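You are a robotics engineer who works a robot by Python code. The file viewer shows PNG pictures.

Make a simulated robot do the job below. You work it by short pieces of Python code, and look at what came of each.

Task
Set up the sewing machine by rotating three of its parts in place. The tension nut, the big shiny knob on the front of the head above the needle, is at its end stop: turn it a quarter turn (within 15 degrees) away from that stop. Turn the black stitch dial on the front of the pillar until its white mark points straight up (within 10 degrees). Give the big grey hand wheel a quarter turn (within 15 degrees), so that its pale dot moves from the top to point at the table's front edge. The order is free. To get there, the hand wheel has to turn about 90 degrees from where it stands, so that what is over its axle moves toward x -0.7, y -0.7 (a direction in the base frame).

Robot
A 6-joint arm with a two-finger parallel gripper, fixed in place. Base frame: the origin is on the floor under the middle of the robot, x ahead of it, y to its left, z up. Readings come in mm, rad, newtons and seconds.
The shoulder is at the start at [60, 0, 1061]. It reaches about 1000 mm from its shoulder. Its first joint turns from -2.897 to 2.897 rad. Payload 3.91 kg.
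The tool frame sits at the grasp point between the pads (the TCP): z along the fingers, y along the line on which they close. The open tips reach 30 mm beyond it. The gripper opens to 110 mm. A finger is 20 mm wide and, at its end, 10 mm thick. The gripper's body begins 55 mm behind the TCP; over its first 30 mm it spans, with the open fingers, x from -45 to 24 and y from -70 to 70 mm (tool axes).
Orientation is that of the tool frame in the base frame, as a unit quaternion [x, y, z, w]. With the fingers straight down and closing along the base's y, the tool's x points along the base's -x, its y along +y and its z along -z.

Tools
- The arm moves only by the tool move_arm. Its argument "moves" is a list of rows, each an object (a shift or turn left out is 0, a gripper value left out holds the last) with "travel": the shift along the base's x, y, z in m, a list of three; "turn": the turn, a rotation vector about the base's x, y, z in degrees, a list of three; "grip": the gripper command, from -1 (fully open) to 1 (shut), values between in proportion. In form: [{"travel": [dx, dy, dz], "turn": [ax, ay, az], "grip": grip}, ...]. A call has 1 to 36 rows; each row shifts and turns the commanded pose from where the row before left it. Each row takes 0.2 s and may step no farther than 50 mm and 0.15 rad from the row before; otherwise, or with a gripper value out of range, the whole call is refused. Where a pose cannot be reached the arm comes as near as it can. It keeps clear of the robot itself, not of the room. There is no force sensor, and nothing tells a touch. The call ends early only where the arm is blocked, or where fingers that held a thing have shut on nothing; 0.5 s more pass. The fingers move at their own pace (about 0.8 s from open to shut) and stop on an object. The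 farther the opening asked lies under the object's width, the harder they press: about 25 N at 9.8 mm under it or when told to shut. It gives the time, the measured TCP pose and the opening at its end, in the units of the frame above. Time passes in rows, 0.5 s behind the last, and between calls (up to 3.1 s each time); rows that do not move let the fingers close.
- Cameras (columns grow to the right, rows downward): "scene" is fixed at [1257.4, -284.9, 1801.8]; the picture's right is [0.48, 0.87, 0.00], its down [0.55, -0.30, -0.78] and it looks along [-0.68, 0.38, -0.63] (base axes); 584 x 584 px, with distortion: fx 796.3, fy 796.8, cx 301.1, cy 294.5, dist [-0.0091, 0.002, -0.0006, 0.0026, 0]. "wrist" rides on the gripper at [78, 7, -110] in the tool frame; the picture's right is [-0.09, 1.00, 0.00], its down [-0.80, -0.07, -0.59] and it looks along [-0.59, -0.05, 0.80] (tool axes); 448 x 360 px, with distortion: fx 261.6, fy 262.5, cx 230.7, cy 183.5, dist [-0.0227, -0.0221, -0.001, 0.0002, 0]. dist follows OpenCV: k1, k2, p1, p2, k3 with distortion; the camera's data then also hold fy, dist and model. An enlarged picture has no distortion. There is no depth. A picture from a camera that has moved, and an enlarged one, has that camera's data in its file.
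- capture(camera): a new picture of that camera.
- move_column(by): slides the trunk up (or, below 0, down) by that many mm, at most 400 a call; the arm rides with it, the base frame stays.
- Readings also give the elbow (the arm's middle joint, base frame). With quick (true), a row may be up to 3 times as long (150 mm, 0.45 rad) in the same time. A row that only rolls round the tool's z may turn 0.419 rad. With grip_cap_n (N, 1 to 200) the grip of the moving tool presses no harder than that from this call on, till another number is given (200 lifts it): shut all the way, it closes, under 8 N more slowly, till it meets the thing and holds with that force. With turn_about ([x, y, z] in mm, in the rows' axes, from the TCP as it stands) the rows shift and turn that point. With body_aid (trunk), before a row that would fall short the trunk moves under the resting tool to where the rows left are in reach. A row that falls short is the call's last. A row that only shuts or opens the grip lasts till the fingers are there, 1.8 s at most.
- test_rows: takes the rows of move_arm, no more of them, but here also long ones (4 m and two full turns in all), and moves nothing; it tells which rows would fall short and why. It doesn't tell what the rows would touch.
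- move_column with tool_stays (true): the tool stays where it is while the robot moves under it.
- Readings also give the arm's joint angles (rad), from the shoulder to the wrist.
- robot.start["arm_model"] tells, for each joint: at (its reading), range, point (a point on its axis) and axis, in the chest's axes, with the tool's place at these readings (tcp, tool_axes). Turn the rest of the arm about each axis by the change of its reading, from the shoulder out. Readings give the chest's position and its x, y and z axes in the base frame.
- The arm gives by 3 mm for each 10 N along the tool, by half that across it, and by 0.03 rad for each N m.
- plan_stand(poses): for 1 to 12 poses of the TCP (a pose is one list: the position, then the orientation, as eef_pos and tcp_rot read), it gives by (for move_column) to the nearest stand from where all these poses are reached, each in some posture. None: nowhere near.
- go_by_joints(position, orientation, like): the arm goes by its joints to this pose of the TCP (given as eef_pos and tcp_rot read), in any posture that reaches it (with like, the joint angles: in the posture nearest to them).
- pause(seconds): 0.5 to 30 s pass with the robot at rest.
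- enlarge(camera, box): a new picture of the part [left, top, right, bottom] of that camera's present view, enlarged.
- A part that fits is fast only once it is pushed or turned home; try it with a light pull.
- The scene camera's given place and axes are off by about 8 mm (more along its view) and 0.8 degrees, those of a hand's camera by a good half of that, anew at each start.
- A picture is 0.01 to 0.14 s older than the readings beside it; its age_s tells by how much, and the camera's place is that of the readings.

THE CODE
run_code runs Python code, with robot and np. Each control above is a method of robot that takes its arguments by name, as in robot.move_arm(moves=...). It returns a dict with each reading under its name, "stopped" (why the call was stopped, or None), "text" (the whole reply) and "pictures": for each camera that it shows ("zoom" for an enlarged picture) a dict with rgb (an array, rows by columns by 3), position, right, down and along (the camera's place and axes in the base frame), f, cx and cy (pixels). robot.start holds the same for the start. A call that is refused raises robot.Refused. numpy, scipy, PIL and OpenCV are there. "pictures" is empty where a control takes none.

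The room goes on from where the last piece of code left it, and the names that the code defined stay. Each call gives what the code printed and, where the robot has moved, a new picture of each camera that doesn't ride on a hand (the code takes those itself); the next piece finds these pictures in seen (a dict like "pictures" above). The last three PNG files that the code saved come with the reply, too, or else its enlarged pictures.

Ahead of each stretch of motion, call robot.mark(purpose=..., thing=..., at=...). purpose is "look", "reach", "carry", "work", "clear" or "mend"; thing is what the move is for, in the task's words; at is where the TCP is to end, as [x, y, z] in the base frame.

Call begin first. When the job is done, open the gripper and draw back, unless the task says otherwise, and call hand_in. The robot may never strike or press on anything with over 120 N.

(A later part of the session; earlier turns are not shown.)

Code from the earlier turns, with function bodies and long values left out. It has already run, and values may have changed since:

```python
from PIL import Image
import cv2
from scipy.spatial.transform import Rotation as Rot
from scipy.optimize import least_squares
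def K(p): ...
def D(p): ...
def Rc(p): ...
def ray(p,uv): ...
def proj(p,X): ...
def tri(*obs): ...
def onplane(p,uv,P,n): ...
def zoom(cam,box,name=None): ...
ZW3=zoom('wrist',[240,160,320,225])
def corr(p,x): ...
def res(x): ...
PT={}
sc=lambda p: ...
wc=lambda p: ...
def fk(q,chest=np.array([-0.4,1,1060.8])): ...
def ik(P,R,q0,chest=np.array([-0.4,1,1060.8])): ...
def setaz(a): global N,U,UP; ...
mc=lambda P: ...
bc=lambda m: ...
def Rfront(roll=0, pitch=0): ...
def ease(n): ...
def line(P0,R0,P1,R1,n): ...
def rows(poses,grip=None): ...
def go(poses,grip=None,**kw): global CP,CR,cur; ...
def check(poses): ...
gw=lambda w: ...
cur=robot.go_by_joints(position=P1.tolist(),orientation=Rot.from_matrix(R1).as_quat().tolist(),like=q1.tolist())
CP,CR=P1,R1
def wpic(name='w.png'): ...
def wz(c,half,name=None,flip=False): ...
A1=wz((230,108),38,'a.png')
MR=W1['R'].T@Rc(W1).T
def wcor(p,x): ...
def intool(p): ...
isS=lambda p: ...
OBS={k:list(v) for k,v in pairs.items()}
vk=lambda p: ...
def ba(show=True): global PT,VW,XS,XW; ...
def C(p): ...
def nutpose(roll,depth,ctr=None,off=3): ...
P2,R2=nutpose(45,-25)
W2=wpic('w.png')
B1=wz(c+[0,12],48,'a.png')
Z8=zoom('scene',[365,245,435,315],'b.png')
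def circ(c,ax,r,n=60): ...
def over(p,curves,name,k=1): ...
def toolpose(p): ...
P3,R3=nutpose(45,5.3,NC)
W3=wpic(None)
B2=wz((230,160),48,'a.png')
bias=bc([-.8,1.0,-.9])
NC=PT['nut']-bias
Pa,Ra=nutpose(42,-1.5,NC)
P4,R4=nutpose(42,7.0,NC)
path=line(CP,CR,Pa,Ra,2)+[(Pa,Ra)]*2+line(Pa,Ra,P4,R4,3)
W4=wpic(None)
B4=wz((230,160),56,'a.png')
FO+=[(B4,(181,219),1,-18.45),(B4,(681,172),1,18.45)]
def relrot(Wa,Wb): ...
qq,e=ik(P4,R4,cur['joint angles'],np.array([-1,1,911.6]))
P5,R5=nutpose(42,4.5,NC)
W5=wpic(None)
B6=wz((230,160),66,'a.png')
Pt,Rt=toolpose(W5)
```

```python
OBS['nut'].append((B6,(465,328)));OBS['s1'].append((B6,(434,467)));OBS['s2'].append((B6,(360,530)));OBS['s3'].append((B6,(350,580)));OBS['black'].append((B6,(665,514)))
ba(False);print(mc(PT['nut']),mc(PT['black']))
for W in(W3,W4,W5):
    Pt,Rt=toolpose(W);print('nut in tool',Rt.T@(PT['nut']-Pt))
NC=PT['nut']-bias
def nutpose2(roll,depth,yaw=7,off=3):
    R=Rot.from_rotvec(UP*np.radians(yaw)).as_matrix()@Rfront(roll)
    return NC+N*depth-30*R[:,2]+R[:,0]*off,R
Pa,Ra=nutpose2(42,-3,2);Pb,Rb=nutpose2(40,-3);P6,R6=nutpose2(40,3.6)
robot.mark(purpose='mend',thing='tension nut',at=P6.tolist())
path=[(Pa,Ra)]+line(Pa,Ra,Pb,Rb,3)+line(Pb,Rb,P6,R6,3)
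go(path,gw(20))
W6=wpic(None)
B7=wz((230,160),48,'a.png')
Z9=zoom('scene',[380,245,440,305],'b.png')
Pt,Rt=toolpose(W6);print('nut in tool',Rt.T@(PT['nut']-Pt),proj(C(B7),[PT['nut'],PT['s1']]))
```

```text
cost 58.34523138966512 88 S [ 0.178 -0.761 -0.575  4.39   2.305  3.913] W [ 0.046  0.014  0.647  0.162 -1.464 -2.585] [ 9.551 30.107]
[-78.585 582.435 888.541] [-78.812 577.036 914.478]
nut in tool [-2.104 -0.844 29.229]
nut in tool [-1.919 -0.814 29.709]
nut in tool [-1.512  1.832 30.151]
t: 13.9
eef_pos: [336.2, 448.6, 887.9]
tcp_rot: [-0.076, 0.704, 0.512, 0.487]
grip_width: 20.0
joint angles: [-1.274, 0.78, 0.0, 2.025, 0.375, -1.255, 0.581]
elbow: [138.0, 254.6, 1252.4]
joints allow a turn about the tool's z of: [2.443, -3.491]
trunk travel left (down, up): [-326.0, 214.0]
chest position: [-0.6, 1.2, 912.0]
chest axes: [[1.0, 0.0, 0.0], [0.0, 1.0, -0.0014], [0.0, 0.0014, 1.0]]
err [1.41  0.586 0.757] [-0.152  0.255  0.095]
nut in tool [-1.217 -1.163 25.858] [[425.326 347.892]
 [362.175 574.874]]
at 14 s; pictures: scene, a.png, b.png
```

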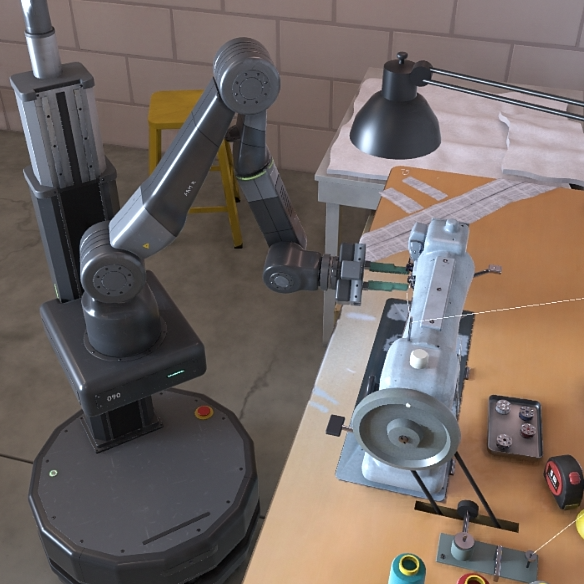

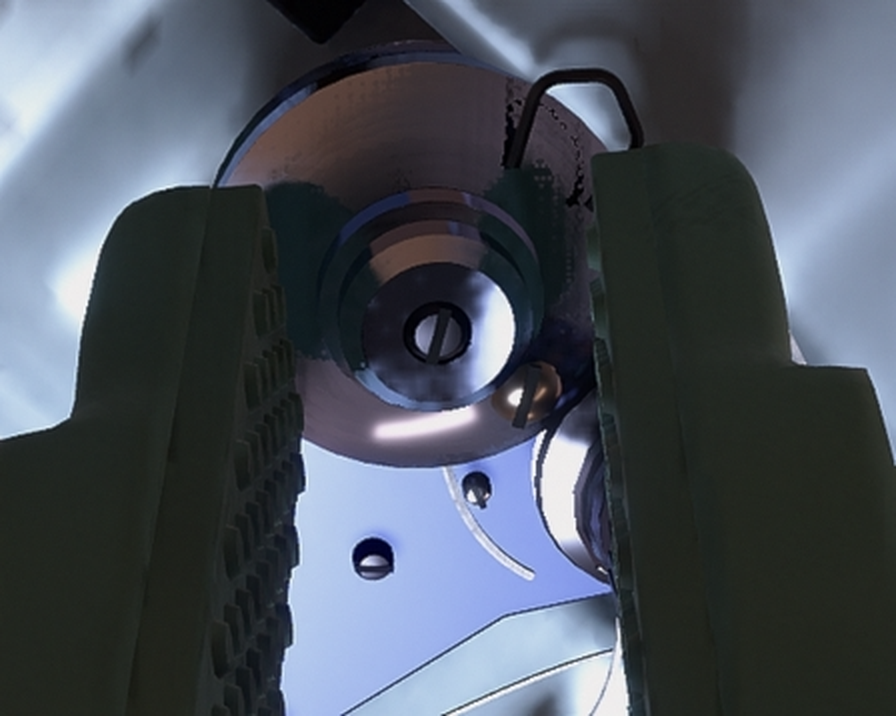

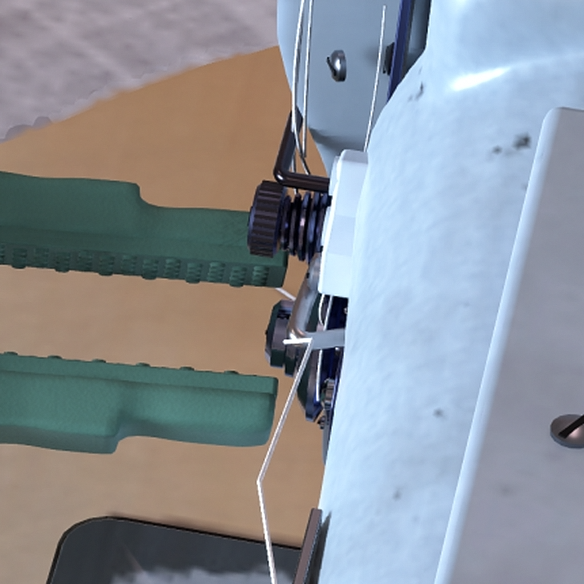

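```python
OBS['nut'].append((B7,(438,333)));OBS['s1'].append((B7,(374,558)))
OBS['s0']=[(B1,(526,365)),(B2,(510,458)),(B4,(487,438)),(B6,(507,421)),(B7,(477,488))]
ba(False);Pt,Rt=toolpose(W6);print('nut in tool',Rt.T@(PT['nut']-Pt),'bias',mc(Pt-CP))
robot.mark(purpose='work',thing='tension nut',at=CP.tolist())
go([(CP,CR)],1,grip_cap_n=12)
W7=wpic(None)
B8=wz((230,160),48,'a.png')
Z9=zoom('scene',[380,245,440,305],'b.png')
Pt,Rt=toolpose(W7);print('nut in tool',Rt.T@(PT['nut']-Pt),proj(C(B8),[PT['nut'],PT['s1']]))
```

```text
cost 62.26931204847657 99 S [ 0.19  -0.769 -0.56   4.198  2.525  3.787] W [ 0.084  0.055  0.653  0.04  -1.337 -2.615] [ 9.549 30.081]
nut in tool [-0.403 -0.323 26.294] bias [-0.052  1.193  1.296]
t: 14.9
eef_pos: [335.3, 448.7, 887.4]
tcp_rot: [-0.077, 0.705, 0.51, 0.487]
grip_width: 12.8
joint angles: [-1.274, 0.778, 0.0, 2.025, 0.375, -1.248, 0.579]
elbow: [139.0, 254.0, 1252.3]
joints allow a turn about the tool's z of: [2.443, -3.491]
trunk travel left (down, up): [-326.0, 214.0]
chest position: [-0.4, 1.3, 912.0]
chest axes: [[1.0, -0.0001, -0.0002], [0.0001, 1.0, -0.0015], [0.0002, 0.0015, 1.0]]
err [0.698 0.026 0.257] [-0.334  0.048  0.054]
nut in tool [-0.885  1.231 27.239] [[461.192 329.353]
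 [393.287 557.489]]
at 15 s; pictures: scene, a.png, b.png
```

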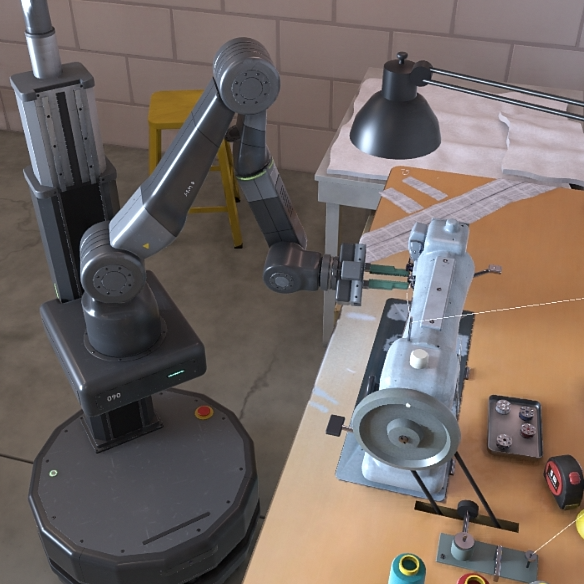

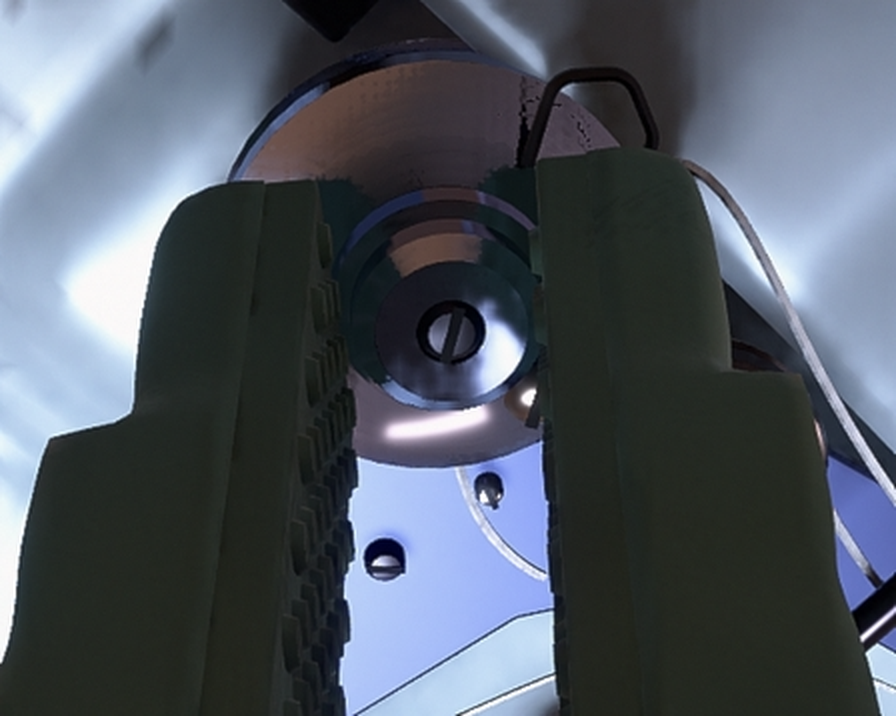

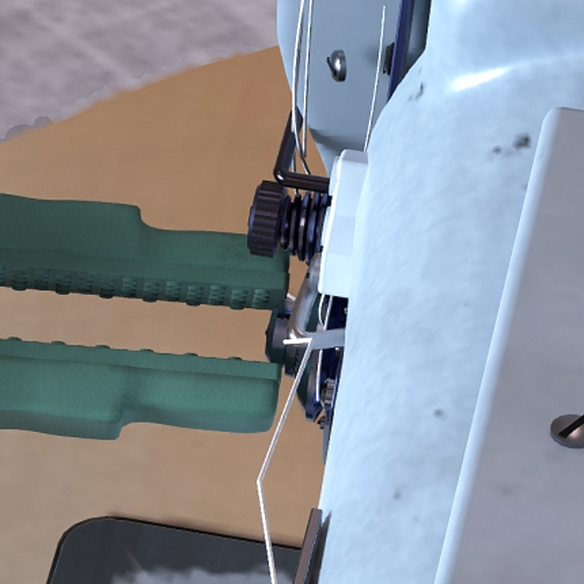

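```python
def about(c,ax,deg,n):
    P0,R0=CP.copy(),CR.copy();out=[]
    for t in ease(n):
        Q=Rot.from_rotvec(np.array(ax)*np.radians(deg*t)).as_matrix();out.append((c+Q@(P0-c),Q@R0))
    return out
cN=CP+CR@[-1.2,0,29];aN=CR[:,2].copy()
path=about(cN,aN,-15,4)
robot.mark(purpose='work',thing='tension nut',at=path[-1][0].tolist())
go(path)
W8=wpic(None)
B9=wz((230,160),48,'a.png')
def ang(p,a,b,P,n=None):
    d=mc(onplane(C(p),b,P,N)-onplane(C(p),a,P,N));return np.degrees(np.arctan2(d[0],d[2]))
print(ang(A1,(468,216),(433,244),PT['nut']),ang(B7,(446,309),(432,361),PT['nut']),ang(B8,(459,308),(445,361),PT['nut']))
```

```text
t: 16.3
eef_pos: [334.6, 448.4, 886.1]
tcp_rot: [-0.168, 0.688, 0.442, 0.55]
grip_width: 11.5
joint angles: [-1.274, 0.78, 0.0, 2.026, 0.377, -1.255, 0.316]
elbow: [136.5, 256.5, 1249.6]
joints allow a turn about the tool's z of: [2.618, -3.316]
trunk travel left (down, up): [-326.0, 214.0]
chest position: [-0.7, 0.8, 912.0]
chest axes: [[1.0, -0.0001, 0.0], [0.0001, 1.0, -0.001], [0.0, 0.001, 1.0]]
err [ 0.147 -0.71  -0.874] [-0.219  0.038  0.009]
58.30325892103474 60.15080468003802 59.63338529237594
at 16 s; pictures: scene, a.png
```

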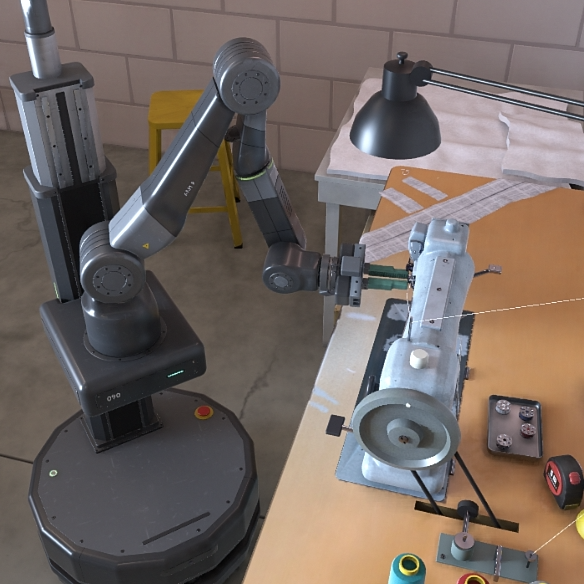

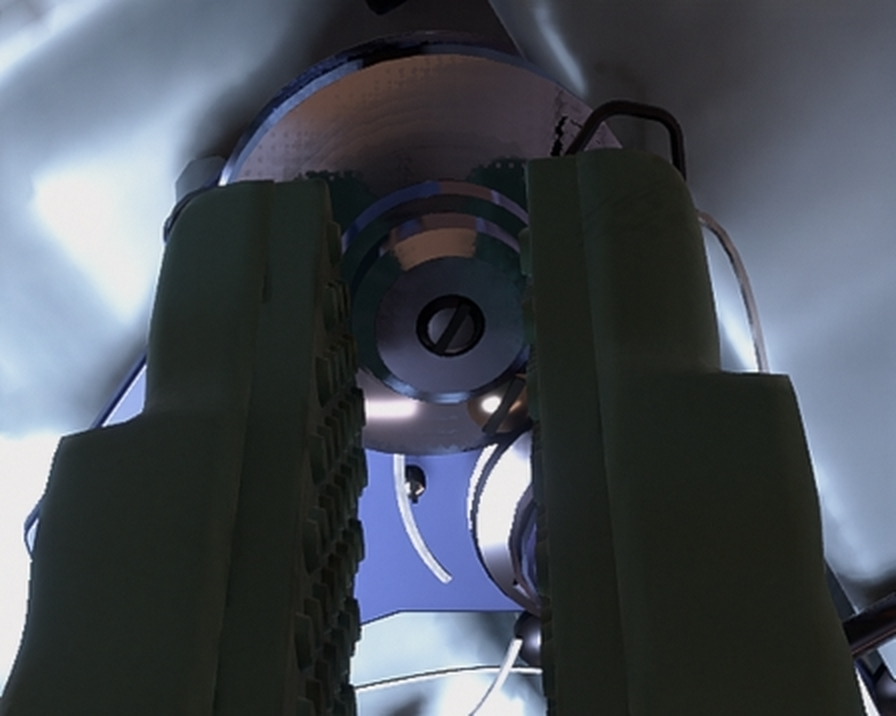

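```python
print(ang(B9,(466,305),(438,349),PT['nut']),mc(onplane(C(B9),(503,402),PT['brass'],N)-onplane(C(B9),(450,325),PT['nut'],N)))
path=[(P+aN*1.2,R) for P,R in about(cN,aN,16,4)]
robot.mark(purpose='work',thing='tension nut',at=path[-1][0].tolist())
go(path)
W9=wpic(None)
B10=wz((230,160),48,'a.png')
```

```text
61.5019325051589 [ 0.934  5.974 10.149]
t: 17.5
eef_pos: [334.1, 448.1, 886.6]
tcp_rot: [-0.072, 0.702, 0.515, 0.486]
grip_width: 11.1
joint angles: [-1.276, 0.784, 0.0, 2.026, 0.379, -1.265, 0.593]
elbow: [135.2, 255.2, 1250.0]
joints allow a turn about the tool's z of: [2.269, -3.491]
trunk travel left (down, up): [-326.0, 214.0]
chest position: [-0.8, 0.7, 912.0]
chest axes: [[1.0, 0.0, 0.0002], [0.0, 1.0, -0.0009], [-0.0002, 0.0009, 1.0]]
err [ 0.425 -2.432 -0.556] [ 0.219 -0.171  0.015]
at 18 s; pictures: scene, a.png
```

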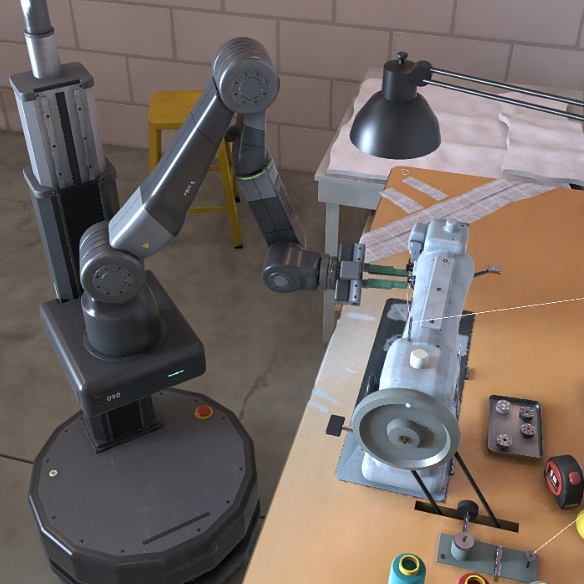

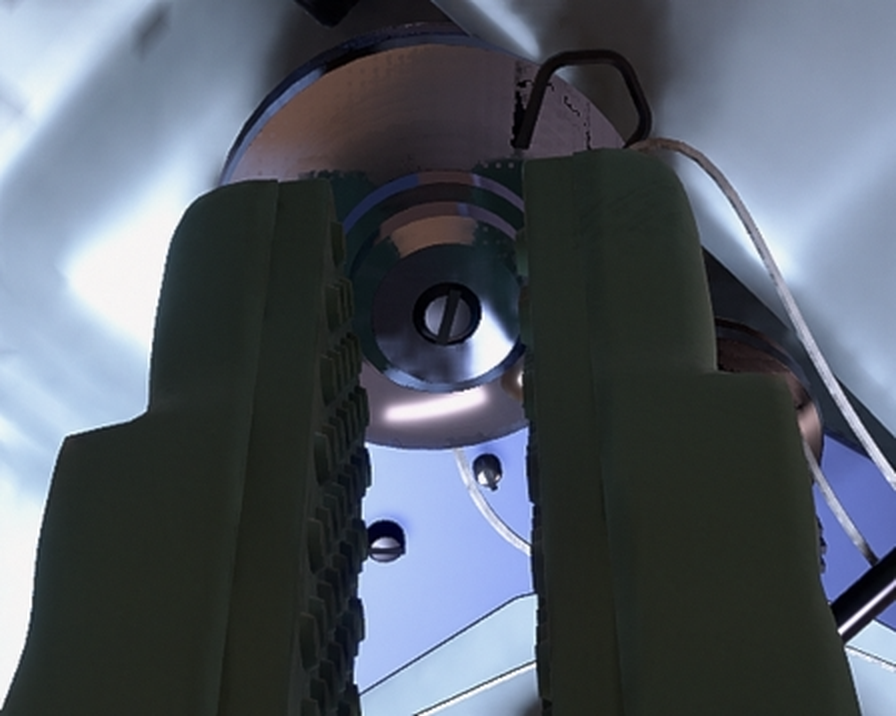

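```python
OBS['nut']+=[(B8,(451,333)),(B9,(450,325)),(B10,(447,314))];OBS['s1']+=[(B8,(385,559)),(B10,(385,540))];OBS['s0']+=[(B8,(489,489)),(B10,(487,471))]
ba(False)
for W in(W6,W7,W8,W9):
    Pt,Rt=toolpose(W);print('nut in tool',Rt.T@(PT['nut']-Pt))
def rect(p,c,half,n=400,gam=.6,ax=None):
    a=U if ax is None else ax
    g=np.linspace(-half,half,n);X=c+g[None,:,None]*a-g[:,None,None]*UP
    uv=proj(C(p),X.reshape(-1,3)).reshape(n,n,2).astype(np.float32)
    im=cv2.remap(p['rgb'],uv[...,0],uv[...,1],cv2.INTER_CUBIC);return (255*(im/255.)**gam).astype(np.uint8)
B11=wz((230,150),37,'b.png')
Image.fromarray(np.vstack([np.hstack([rect(p,PT['nut'],8) for p in(B7,B8,B9,B10)]),np.hstack([rect(p,PT['nut']+7.5*N,17) for p in(B7,B8,B9,B10)])])).save('a.png')
```

```text
cost 68.11011971646495 113 S [ 0.181 -0.766 -0.569  5.164  1.936  4.466] W [ 0.085  0.037  0.648  0.095 -1.328 -2.633] [ 9.546 30.079]
nut in tool [-0.496 -0.364 26.512]
nut in tool [-1.065  0.601 27.384]
nut in tool [-1.231  0.601 27.896]
nut in tool [-0.714  0.346 29.1  ]
at 18 s; pictures: b.png, a.png
```

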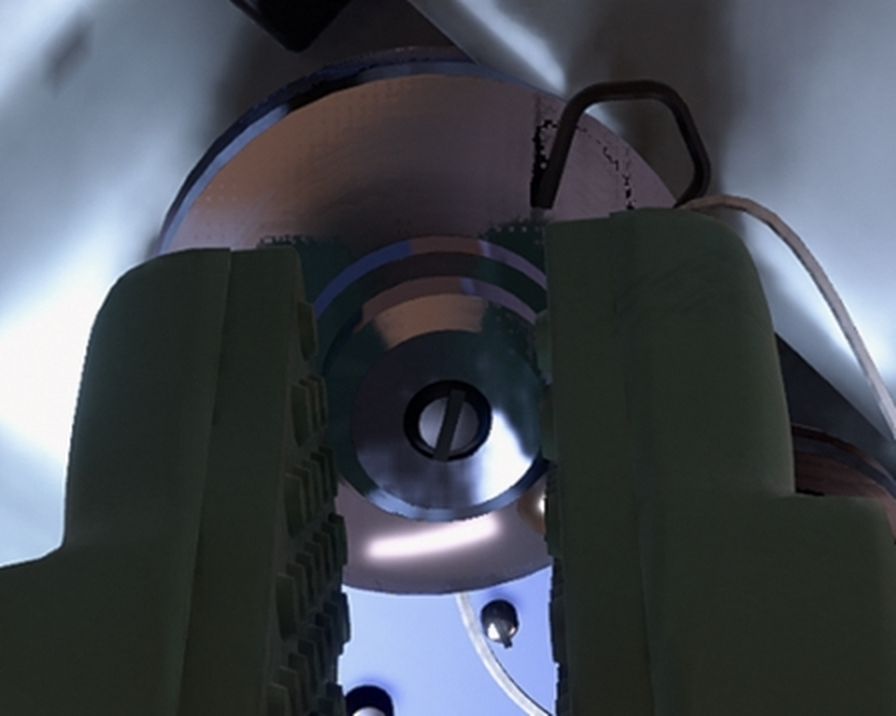

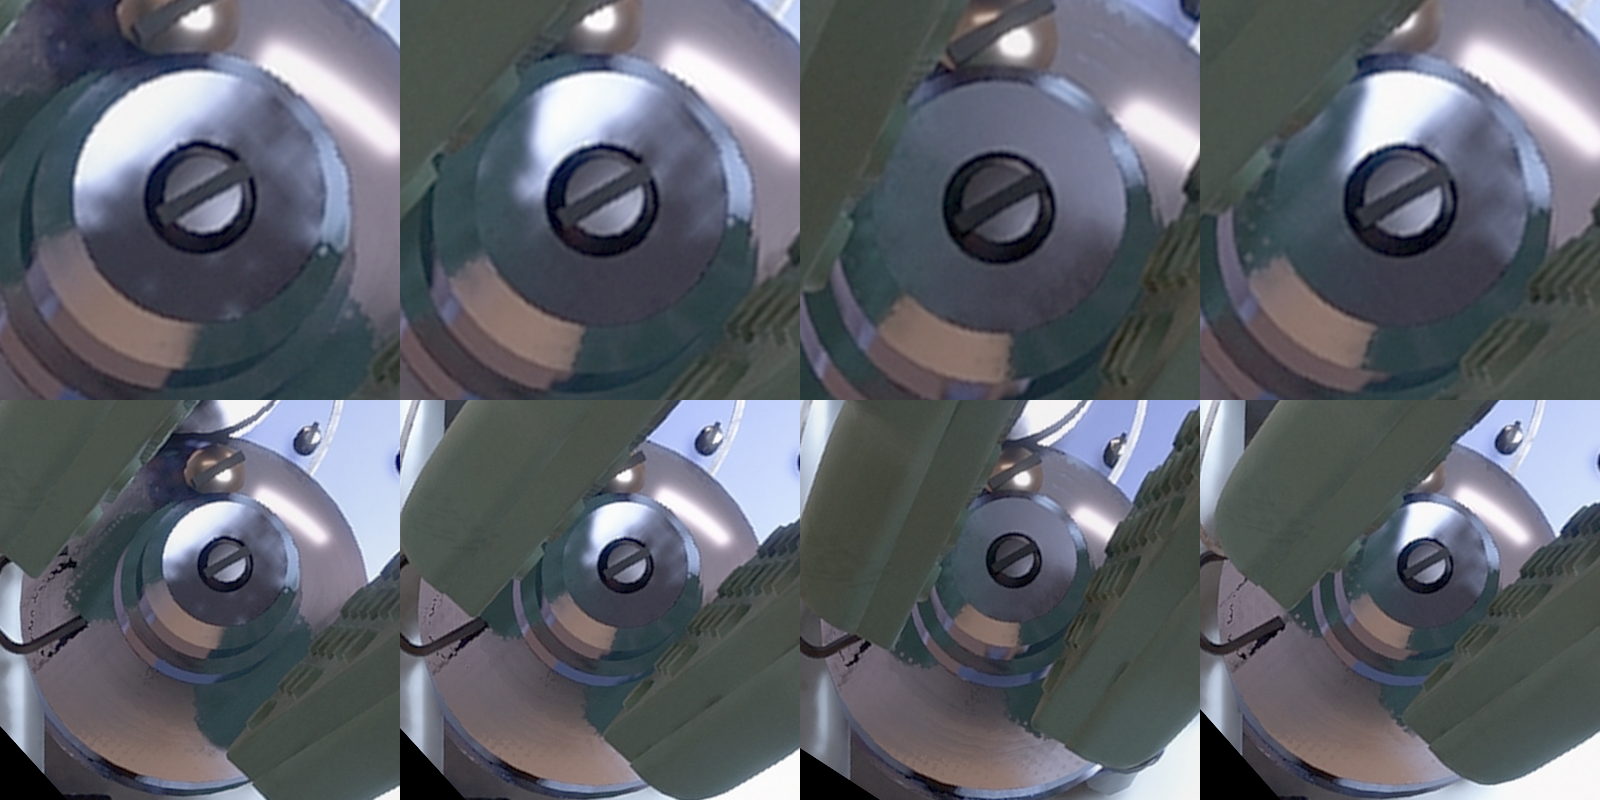

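```python
from scipy.ndimage import gaussian_filter
def polar(p,c,r0=2.7,r1=4.8,nr=28):
    th=np.radians(np.arange(0,360,.5));r=np.linspace(r0,r1,nr)
    X=c+r[:,None,None]*(np.sin(th)[None,:,None]*U+np.cos(th)[None,:,None]*UP)
    uv=proj(C(p),X.reshape(-1,3)).reshape(nr,-1,2).astype(np.float32)
    g=cv2.remap(p['rgb'].astype(np.float32).mean(2),uv[...,0],uv[...,1],cv2.INTER_CUBIC);g=np.log(g+5)
    return gaussian_filter(g,(1.2,3),mode=('nearest','wrap'))-gaussian_filter(g,(1.2,22),mode=('nearest','wrap'))
def shift(a,b,lo,hi,rng):
    i=np.arange(lo*2,hi*2)%720;out=[]
    for sft in range(rng[0]*2,rng[1]*2):out.append(np.corrcoef(a[:,i].ravel(),b[:,(i+sft)%720].ravel())[0,1])
    k=int(np.argmax(out));return rng[0]+k/2,round(out[k],2)
PO=[polar(p,PT['nut']) for p in(B7,B8,B9,B10,B11)]
for b in PO[1:]:print(shift(PO[0],b,25,110,(-30,30)))
im=np.vstack([np.vstack([np.roll(p,120,1),np.ones((2,720))]) for p in PO])
Image.fromarray(np.clip(128+im*1200,0,255).astype(np.uint8)).resize((1440,600),Image.BICUBIC).save('a.png')
def hp(p,c,half,n=400,s1=2,s2=14,gain=1100):
    g=np.log(rect(p,c,half,n,1).astype(float).mean(2)+5);return np.clip(128+gain*(gaussian_filter(g,s1)-gaussian_filter(g,s2)),0,255).astype(np.uint8)
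Image.fromarray(np.hstack([hp(p,PT['nut'],6) for p in(B7,B8,B9,B11)])).save('b.png')
```

```text
(-2.5, np.float64(0.45))
(-6.5, np.float64(0.28))
(5.5, np.float64(0.63))
(3.0, np.float64(0.63))
at 18 s; pictures: a.png, b.png
```

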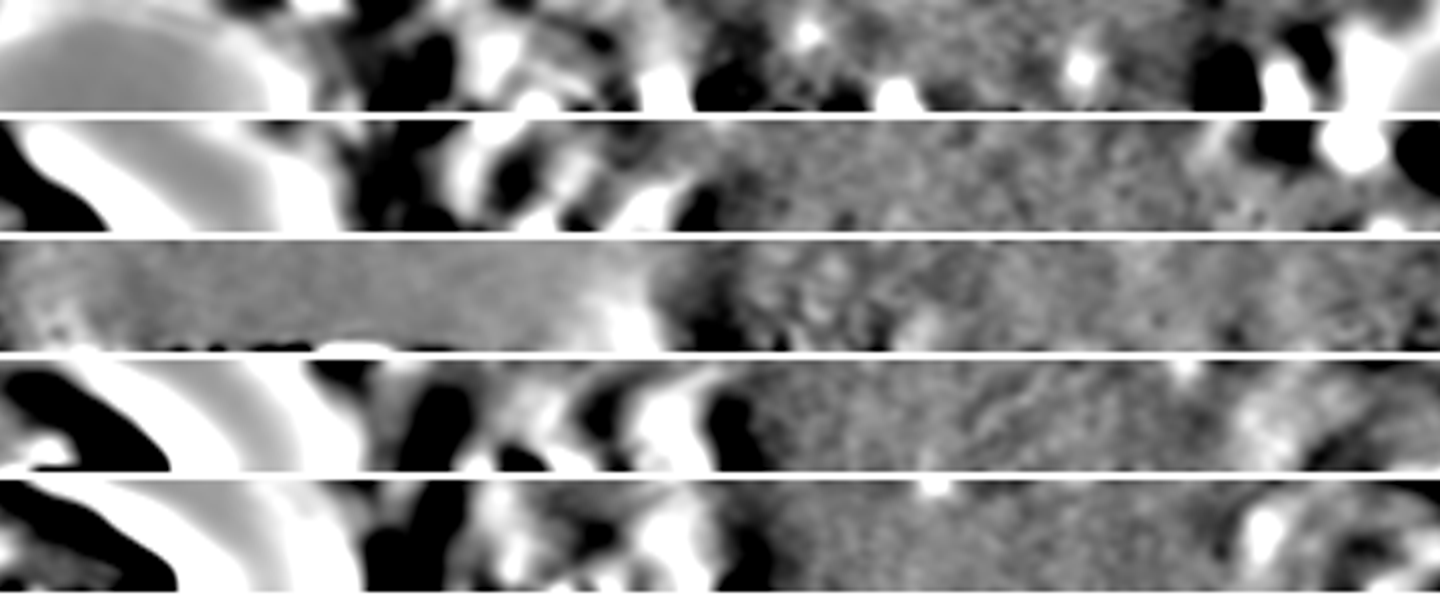

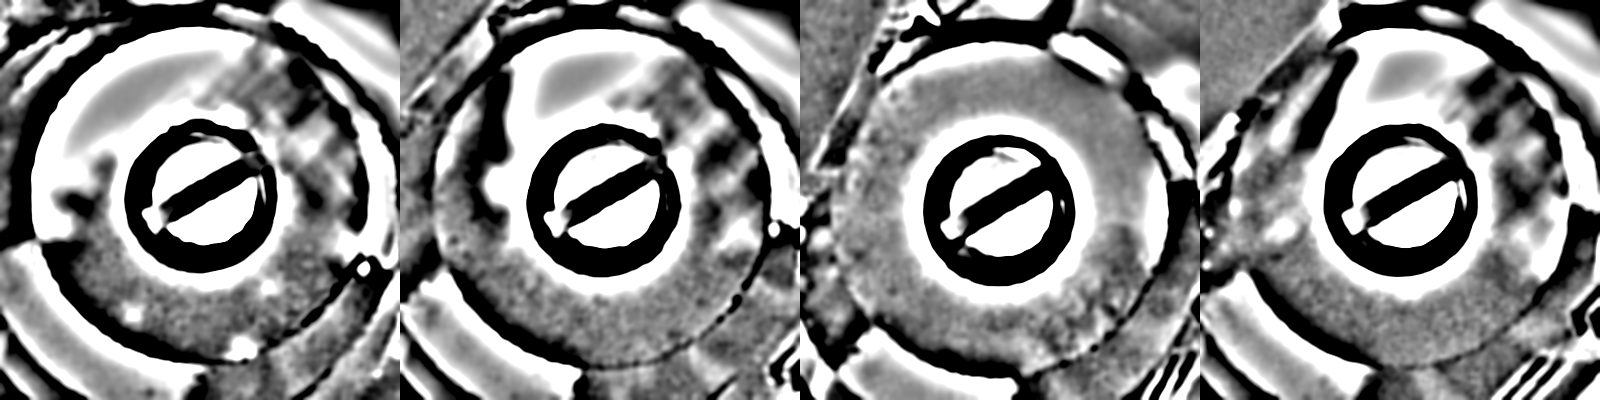

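```python
Z9a=Z9;Z11=zoom('scene',[380,245,440,305])
Image.fromarray(np.hstack([cv2.resize(z['rgb'][170:460,170:370],None,fx=3,fy=3,interpolation=cv2.INTER_CUBIC) for z in(Z9a,Z11,Z8)][:2])).save('a.png')
print(ang(B10,(455,290),(441,342),PT['nut']),ang(B11,(457,391),(439,459),PT['nut']))
c=robot.capture(camera='scene');print(c['text'])
Image.fromarray(cv2.resize(ZW3['rgb'][50:190,160:280],None,fx=6,fy=6,interpolation=cv2.INTER_CUBIC)).save('b.png')
```

```text
60.70425101781462 60.477125732141914
taken
at 18 s; pictures: a.png, b.png
```

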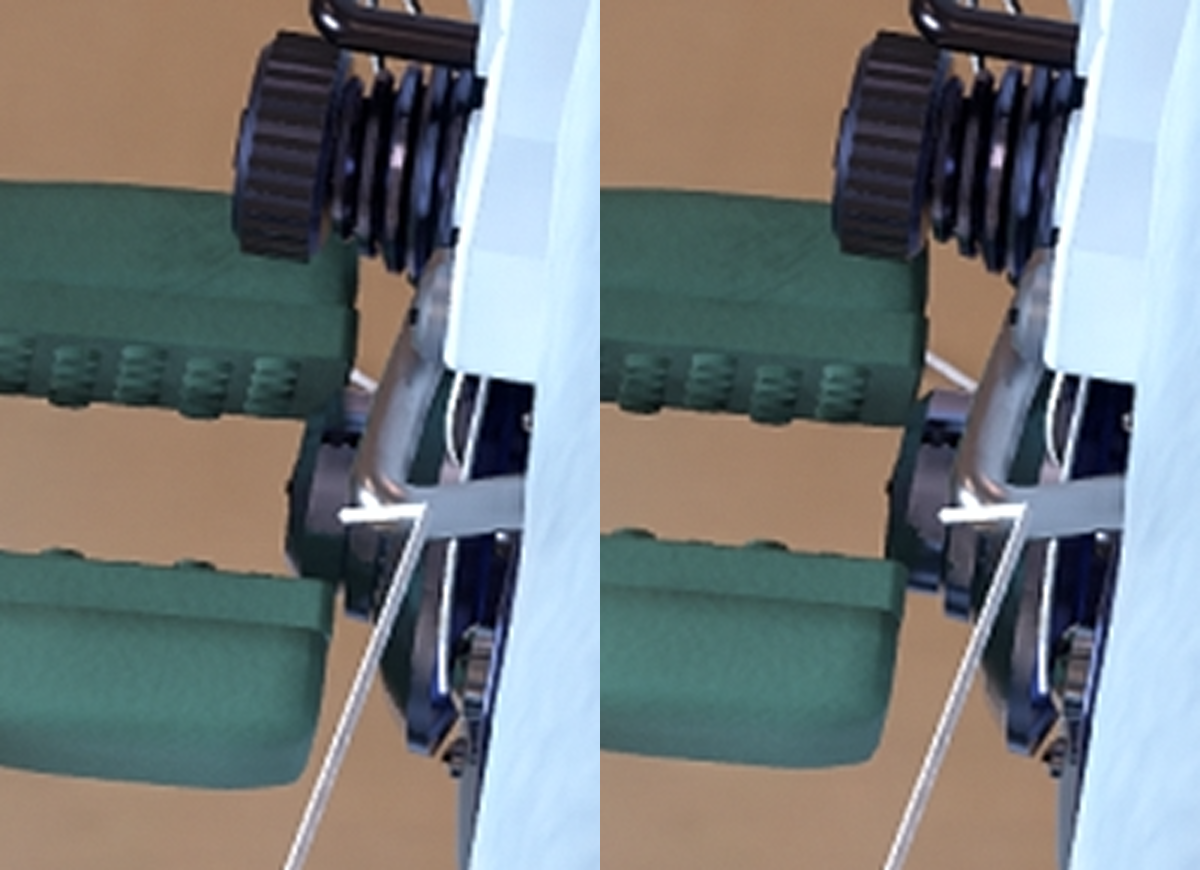

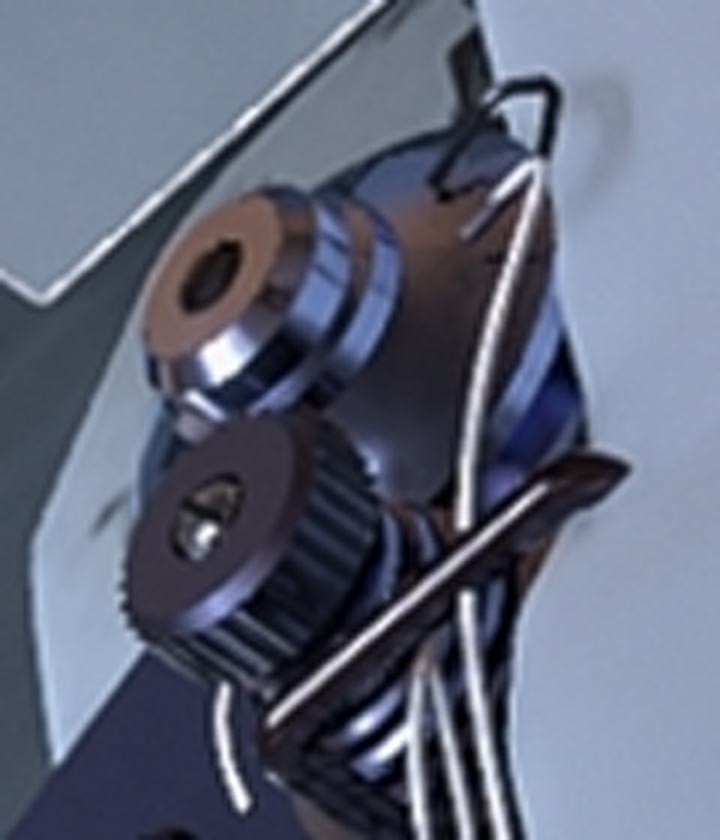

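```python
def edge(p,c,r0,r1,nr=61,step=.5):
    th=np.radians(np.arange(0,360,step));r=np.linspace(r0,r1,nr)
    X=c+r[:,None,None]*(np.sin(th)[None,:,None]*U+np.cos(th)[None,:,None]*UP)
    uv=proj(C(p),X.reshape(-1,3)).reshape(nr,-1,2)
    from scipy.ndimage import map_coordinates
    g=np.stack([map_coordinates(p['rgb'][...,k].astype(float),[uv[...,1],uv[...,0]],order=3) for k in range(3)],-1)
    d=(np.gradient(gaussian_filter(g,(1.5,1,0)),axis=0)**2).sum(-1)**2
    return th,(d*r[:,None]).sum(0)/d.sum(0)
def harm(p,c,r0,r1,sec=None):
    th,r=edge(p,c,r0,r1);e=np.clip(r-gaussian_filter(r,16,mode='wrap'),-.08,.08)
    w=np.ones(len(th))
    if sec:w=np.array([any((a<=np.degrees(t)<=b) for a,b in sec) for t in th],float)
    H={n:2*(w*e*np.exp(1j*n*th)).sum()/w.sum() for n in range(16,70)}
    top=sorted(H,key=lambda n:-abs(H[n]))[:4];return [(n,round(float(abs(H[n])),3),round(float(np.degrees(np.angle(H[n]))/n),1)) for n in top]
for nm,p in(('A1',A1),('B1',B1),('B2',B2),('B4',B4),('B6',B6),('B7',B7),('B8',B8),('B9',B9),('B10',B10),('B11',B11)):
    print(nm,harm(p,PT['nut'],4.8,5.7))
print(harm(A1,PT['nut']+9*N,14.6,15.8,[(20,230)]),harm(B6,PT['nut']+9*N,14.4,15.8,[(20,130)]),harm(B4,PT['nut']+9*N,14.4,15.8,[(20,130)]))
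```

```text
A1 [(20, 0.013, -1.9), (22, 0.009, -4.4), (18, 0.009, 1.9), (17, 0.007, -2.5)]
B1 [(16, 0.01, 4.9), (40, 0.01, 0.4), (49, 0.007, 3.1), (25, 0.007, -6.2)]
B2 [(31, 0.007, 1.5), (34, 0.006, 3.9), (48, 0.005, -1.6), (39, 0.005, 2.1)]
B4 [(31, 0.008, 3.5), (38, 0.008, 1.8), (30, 0.007, 0.8), (53, 0.007, -2.7)]
B6 [(34, 0.008, -3.8), (19, 0.007, 6.3), (24, 0.007, -5.1), (20, 0.006, 2.5)]
B7 [(16, 0.013, -4.1), (39, 0.013, 3.3), (38, 0.008, 0.8), (32, 0.007, -3.3)]
B8 [(22, 0.014, 2.6), (17, 0.013, -4.2), (21, 0.012, -5.4), (23, 0.011, 5.6)]
B9 [(17, 0.019, 5.8), (16, 0.016, 6.5), (29, 0.015, -2.6), (19, 0.013, -0.4)]
B10 [(22, 0.018, 8.1), (16, 0.017, -1.1), (17, 0.013, 1.3), (23, 0.013, -1.3)]
B11 [(18, 0.019, -2.2), (17, 0.018, 1.7), (21, 0.016, 3.5), (24, 0.012, -6.2)]
[(16, 0.025, 3.7), (40, 0.022, 0.6), (20, 0.022, -7.3), (24, 0.018, -0.1)] [(21, 0.023, -2.6), (25, 0.022, 2.3), (47, 0.022, 1.3), (41, 0.022, 1.6)] [(17, 0.03, -9.4), (21, 0.028, -2.4), (25, 0.025, 2.7), (16, 0.024, 8.5)]
at 18 s; pictures: none, as the robot has not moved
```

```python
NC=PT['nut']-bc([0,.5,.3])
Pa,Ra=nutpose2(38,0,7,2);Pb,Rb=nutpose2(-25,0.5,6,4.5);P7,R7=nutpose2(-25,5.2,6,4.5)
robot.mark(purpose='mend',thing='tension nut',at=P7.tolist())
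path=[(CP-aN*2,CR)]*2+[(Pa,Ra)]+line(Pa,Ra,Pb,Rb,10)+line(Pb,Rb,P7,R7,2)
go(path,gw(19))
W10=wpic(None)
B12=wz((230,160),48,'a.png')
Z12=zoom('scene',[380,245,440,305]);Image.fromarray(cv2.resize(Z12['rgb'][170:460,170:370],None,fx=3,fy=3,interpolation=cv2.INTER_CUBIC)).save('b.png')
Pt,Rt=toolpose(W10);print('nut in tool',Rt.T@(PT['nut']-Pt),proj(C(B12),[PT['nut'],PT['black']]))
```

```text
t: 20.7
eef_pos: [337.5, 449.5, 884.6]
tcp_rot: [-0.436, 0.556, 0.162, 0.689]
grip_width: 19.0
joint angles: [-1.276, 0.794, 0.0, 2.012, 0.398, -1.262, -0.562]
elbow: [140.8, 258.0, 1247.4]
joints allow a turn about the tool's z of: [3.491, -2.443]
trunk travel left (down, up): [-326.0, 214.0]
chest position: [-0.5, 1.2, 912.0]
chest axes: [[1.0, 0.0, -0.0001], [0.0, 1.0, -0.0014], [0.0001, 0.0014, 1.0]]
err [-0.71  -0.552  0.675] [ 0.085  0.138 -0.166]
nut in tool [-3.449 -0.191 25.32 ] [[443.493 379.61 ]
 [332.668 722.147]]
at 21 s; pictures: scene, a.png, b.png
```

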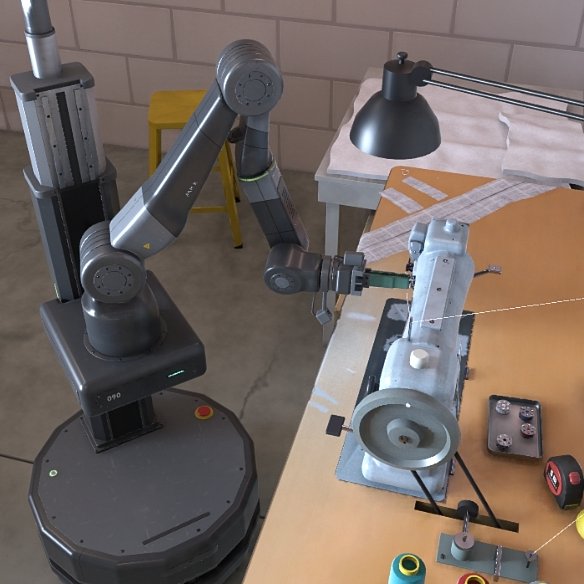

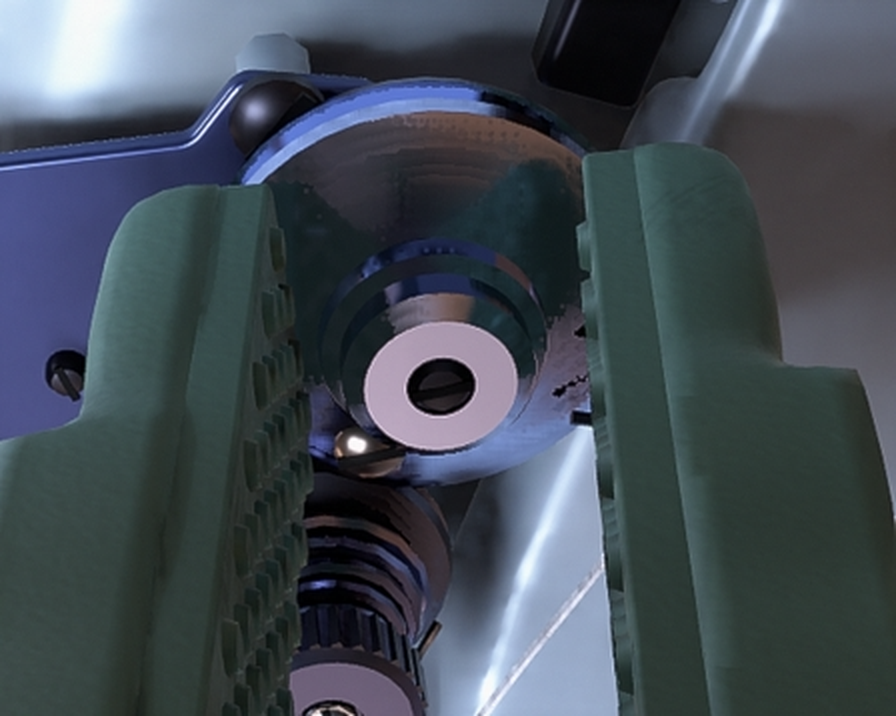

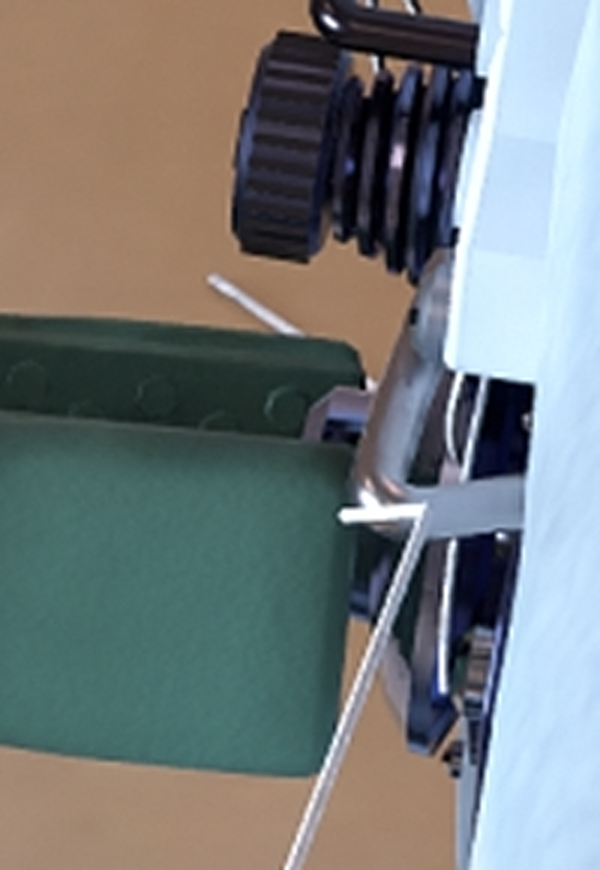

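```python
OBS['nut']+=[(B12,(441,386))];OBS['s1']+=[(B12,(66,373))]
ba(False);Pt,Rt=toolpose(W10);nt=Rt.T@(PT['nut']-Pt);print('nut in tool',nt,ang(B12,(412,395),(471,386),PT['nut']))
robot.mark(purpose='work',thing='tension nut',at=CP.tolist())
go([(CP,CR)],1,grip_cap_n=20)
B13=wz((230,160),48,'a.png');Z13=zoom('scene',[380,245,440,305])
if cur['grip_width']>11.5:
    cN=CP+CR@[nt[0],0,28];aN=CR[:,2].copy()
    go(about(cN,N,15,5))
    B14=wz((230,160),48,'b.png');Z14=zoom('scene',[380,245,440,305])
    Image.fromarray(np.hstack([cv2.resize(z['rgb'][170:460,170:370],None,fx=3,fy=3,interpolation=cv2.INTER_CUBIC) for z in(Z13,Z14)])).save('c.png')
```

```text
cost 68.46946062181638 117 S [ 0.18  -0.765 -0.57   4.998  2.022  4.35 ] W [ 0.084  0.036  0.647  0.105 -1.334 -2.626] [ 9.547 30.084]
nut in tool [-3.735 -0.323 25.12 ] -115.8811932185569
t: 21.7
eef_pos: [337.9, 449.0, 884.8]
tcp_rot: [-0.436, 0.555, 0.162, 0.69]
grip_width: 14.6
joint angles: [-1.274, 0.796, 0.0, 2.011, 0.4, -1.265, -0.562]
elbow: [138.8, 259.6, 1247.7]
joints allow a turn about the tool's z of: [3.491, -2.443]
trunk travel left (down, up): [-326.0, 214.0]
chest position: [-0.6, 0.2, 911.0]
chest axes: [[1.0, -0.0001, 0.0001], [0.0001, 1.0, -0.0008], [-0.0001, 0.0008, 1.0]]
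err [-0.074 -0.628  0.875] [ 0.234  0.085 -0.134]
t: 23.2
eef_pos: [336.9, 449.2, 884.5]
tcp_rot: [-0.355, 0.6, 0.247, 0.673]
grip_width: 13.4
joint angles: [-1.283, 0.813, 0.0, 2.007, 0.41, -1.304, -0.307]
elbow: [140.3, 264.7, 1243.0]
joints allow a turn about the tool's z of: [3.316, -2.618]
trunk travel left (down, up): [-326.0, 214.0]
chest position: [-0.9, 0.1, 911.0]
chest axes: [[1.0, 0.0, 0.0004], [0.0, 1.0, -0.0007], [-0.0004, 0.0007, 1.0]]
err [ 0.102 -1.187  1.623] [ 0.086 -0.372 -0.542]
at 23 s; pictures: scene, a.png, b.png, c.png
```

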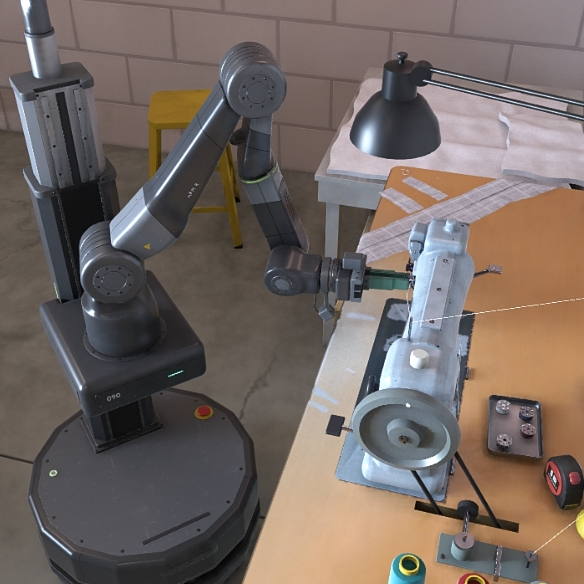

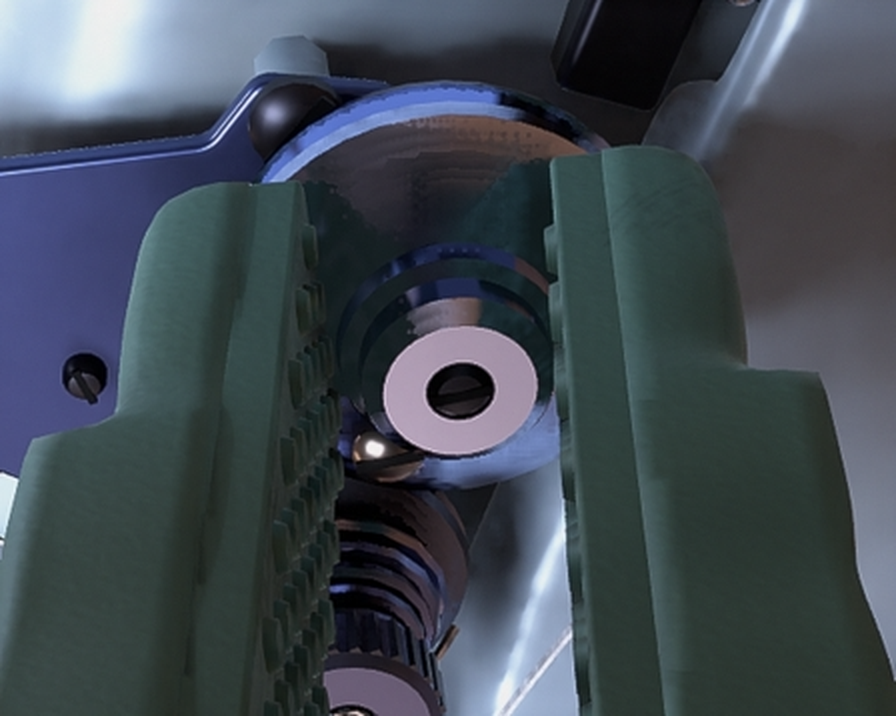

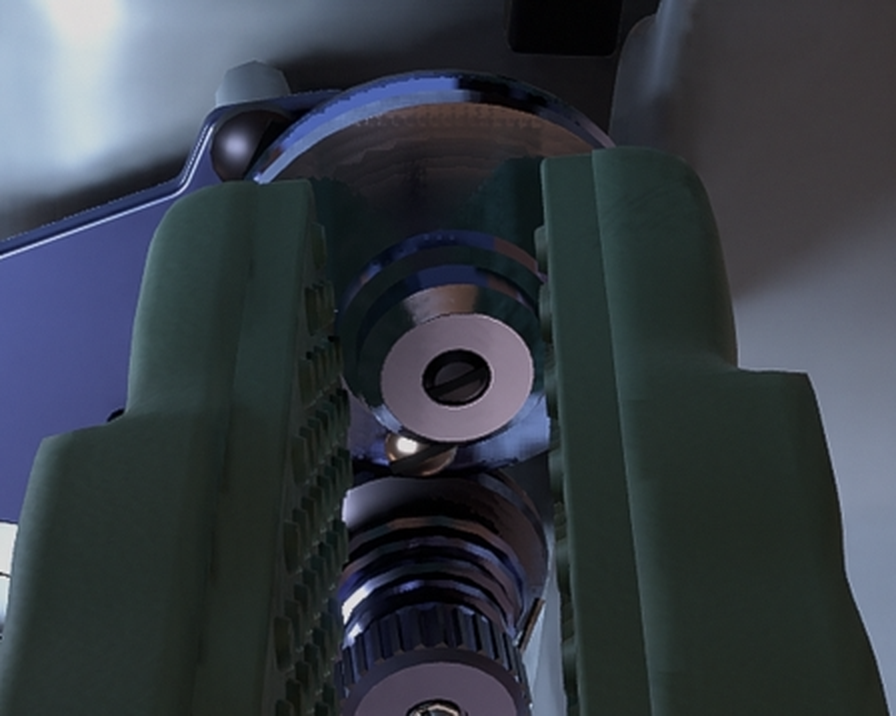

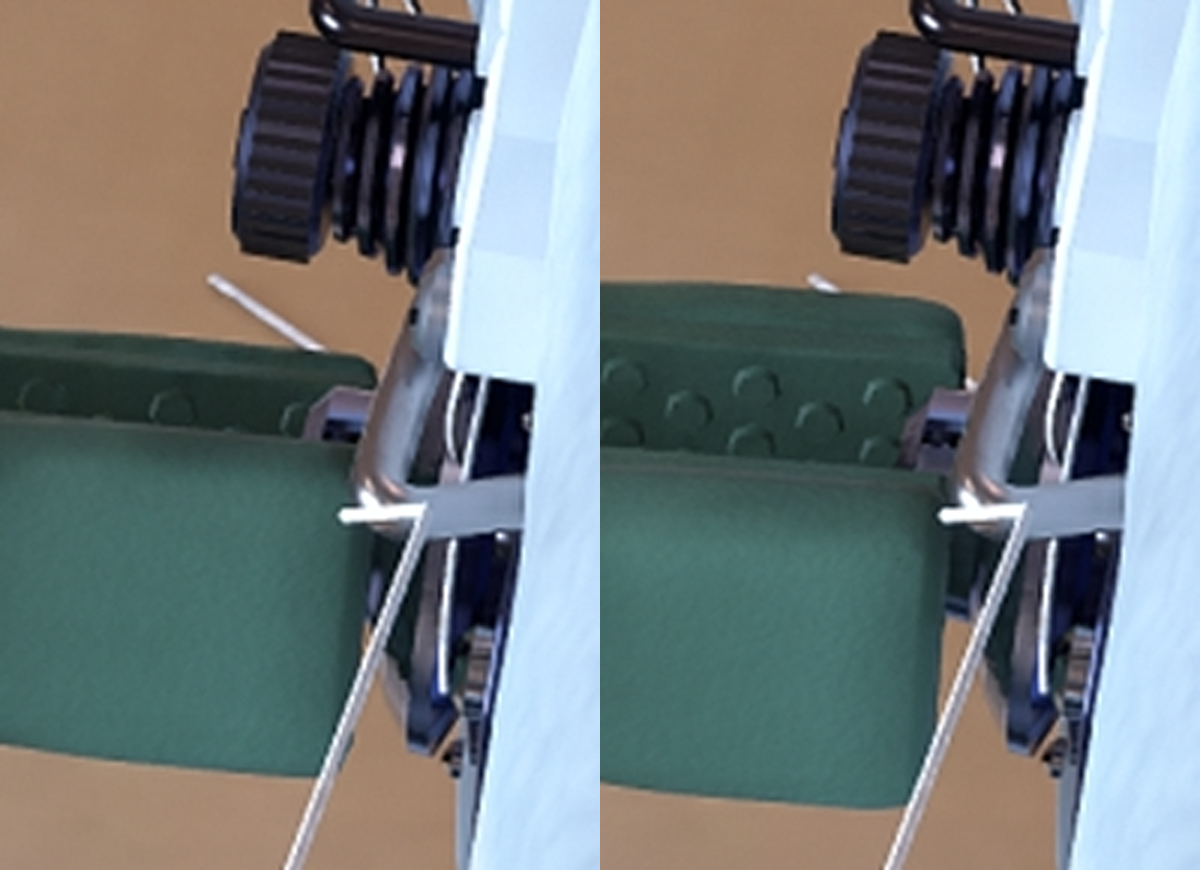

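```python
print(ang(B13,(431,400),(490,389),PT['nut'])+180,ang(B14,(430,389),(482,367),PT['nut'])+180)
path=[(P+N*1.0*(i+1)/6,R) for i,(P,R) in enumerate(about(cN,N,-20,6))]
robot.mark(purpose='work',thing='tension nut',at=path[-1][0].tolist())
go(path)
B15=wz((230,160),48,'b.png');Z15=zoom('scene',[380,245,440,305])
Image.fromarray(np.hstack([cv2.resize(z['rgb'][170:460,170:370],None,fx=3,fy=3,interpolation=cv2.INTER_CUBIC) for z in(Z14,Z15)])).save('c.png')
Image.fromarray(np.hstack([rect(p,PT['nut']+5.5*N,17) for p in(B12,B13,B14,B15)])).save('a.png')
```

```text
61.69682165215595 61.44441257698708
t: 24.7
eef_pos: [336.9, 446.5, 883.6]
tcp_rot: [-0.458, 0.543, 0.135, 0.691]
grip_width: 13.2
joint angles: [-1.276, 0.787, 0.0, 2.016, 0.401, -1.248, -0.639]
elbow: [136.9, 255.4, 1251.6]
joints allow a turn about the tool's z of: [3.665, -2.269]
trunk travel left (down, up): [-326.0, 214.0]
chest position: [-0.7, -0.1, 911.0]
chest axes: [[1.0, -0.0001, 0.0002], [0.0001, 1.0, -0.0005], [-0.0002, 0.0005, 1.0]]
err [ 0.687 -4.112 -0.73 ] [-0.078  0.878 -0.284]
at 25 s; pictures: scene, b.png, c.png, a.png
```

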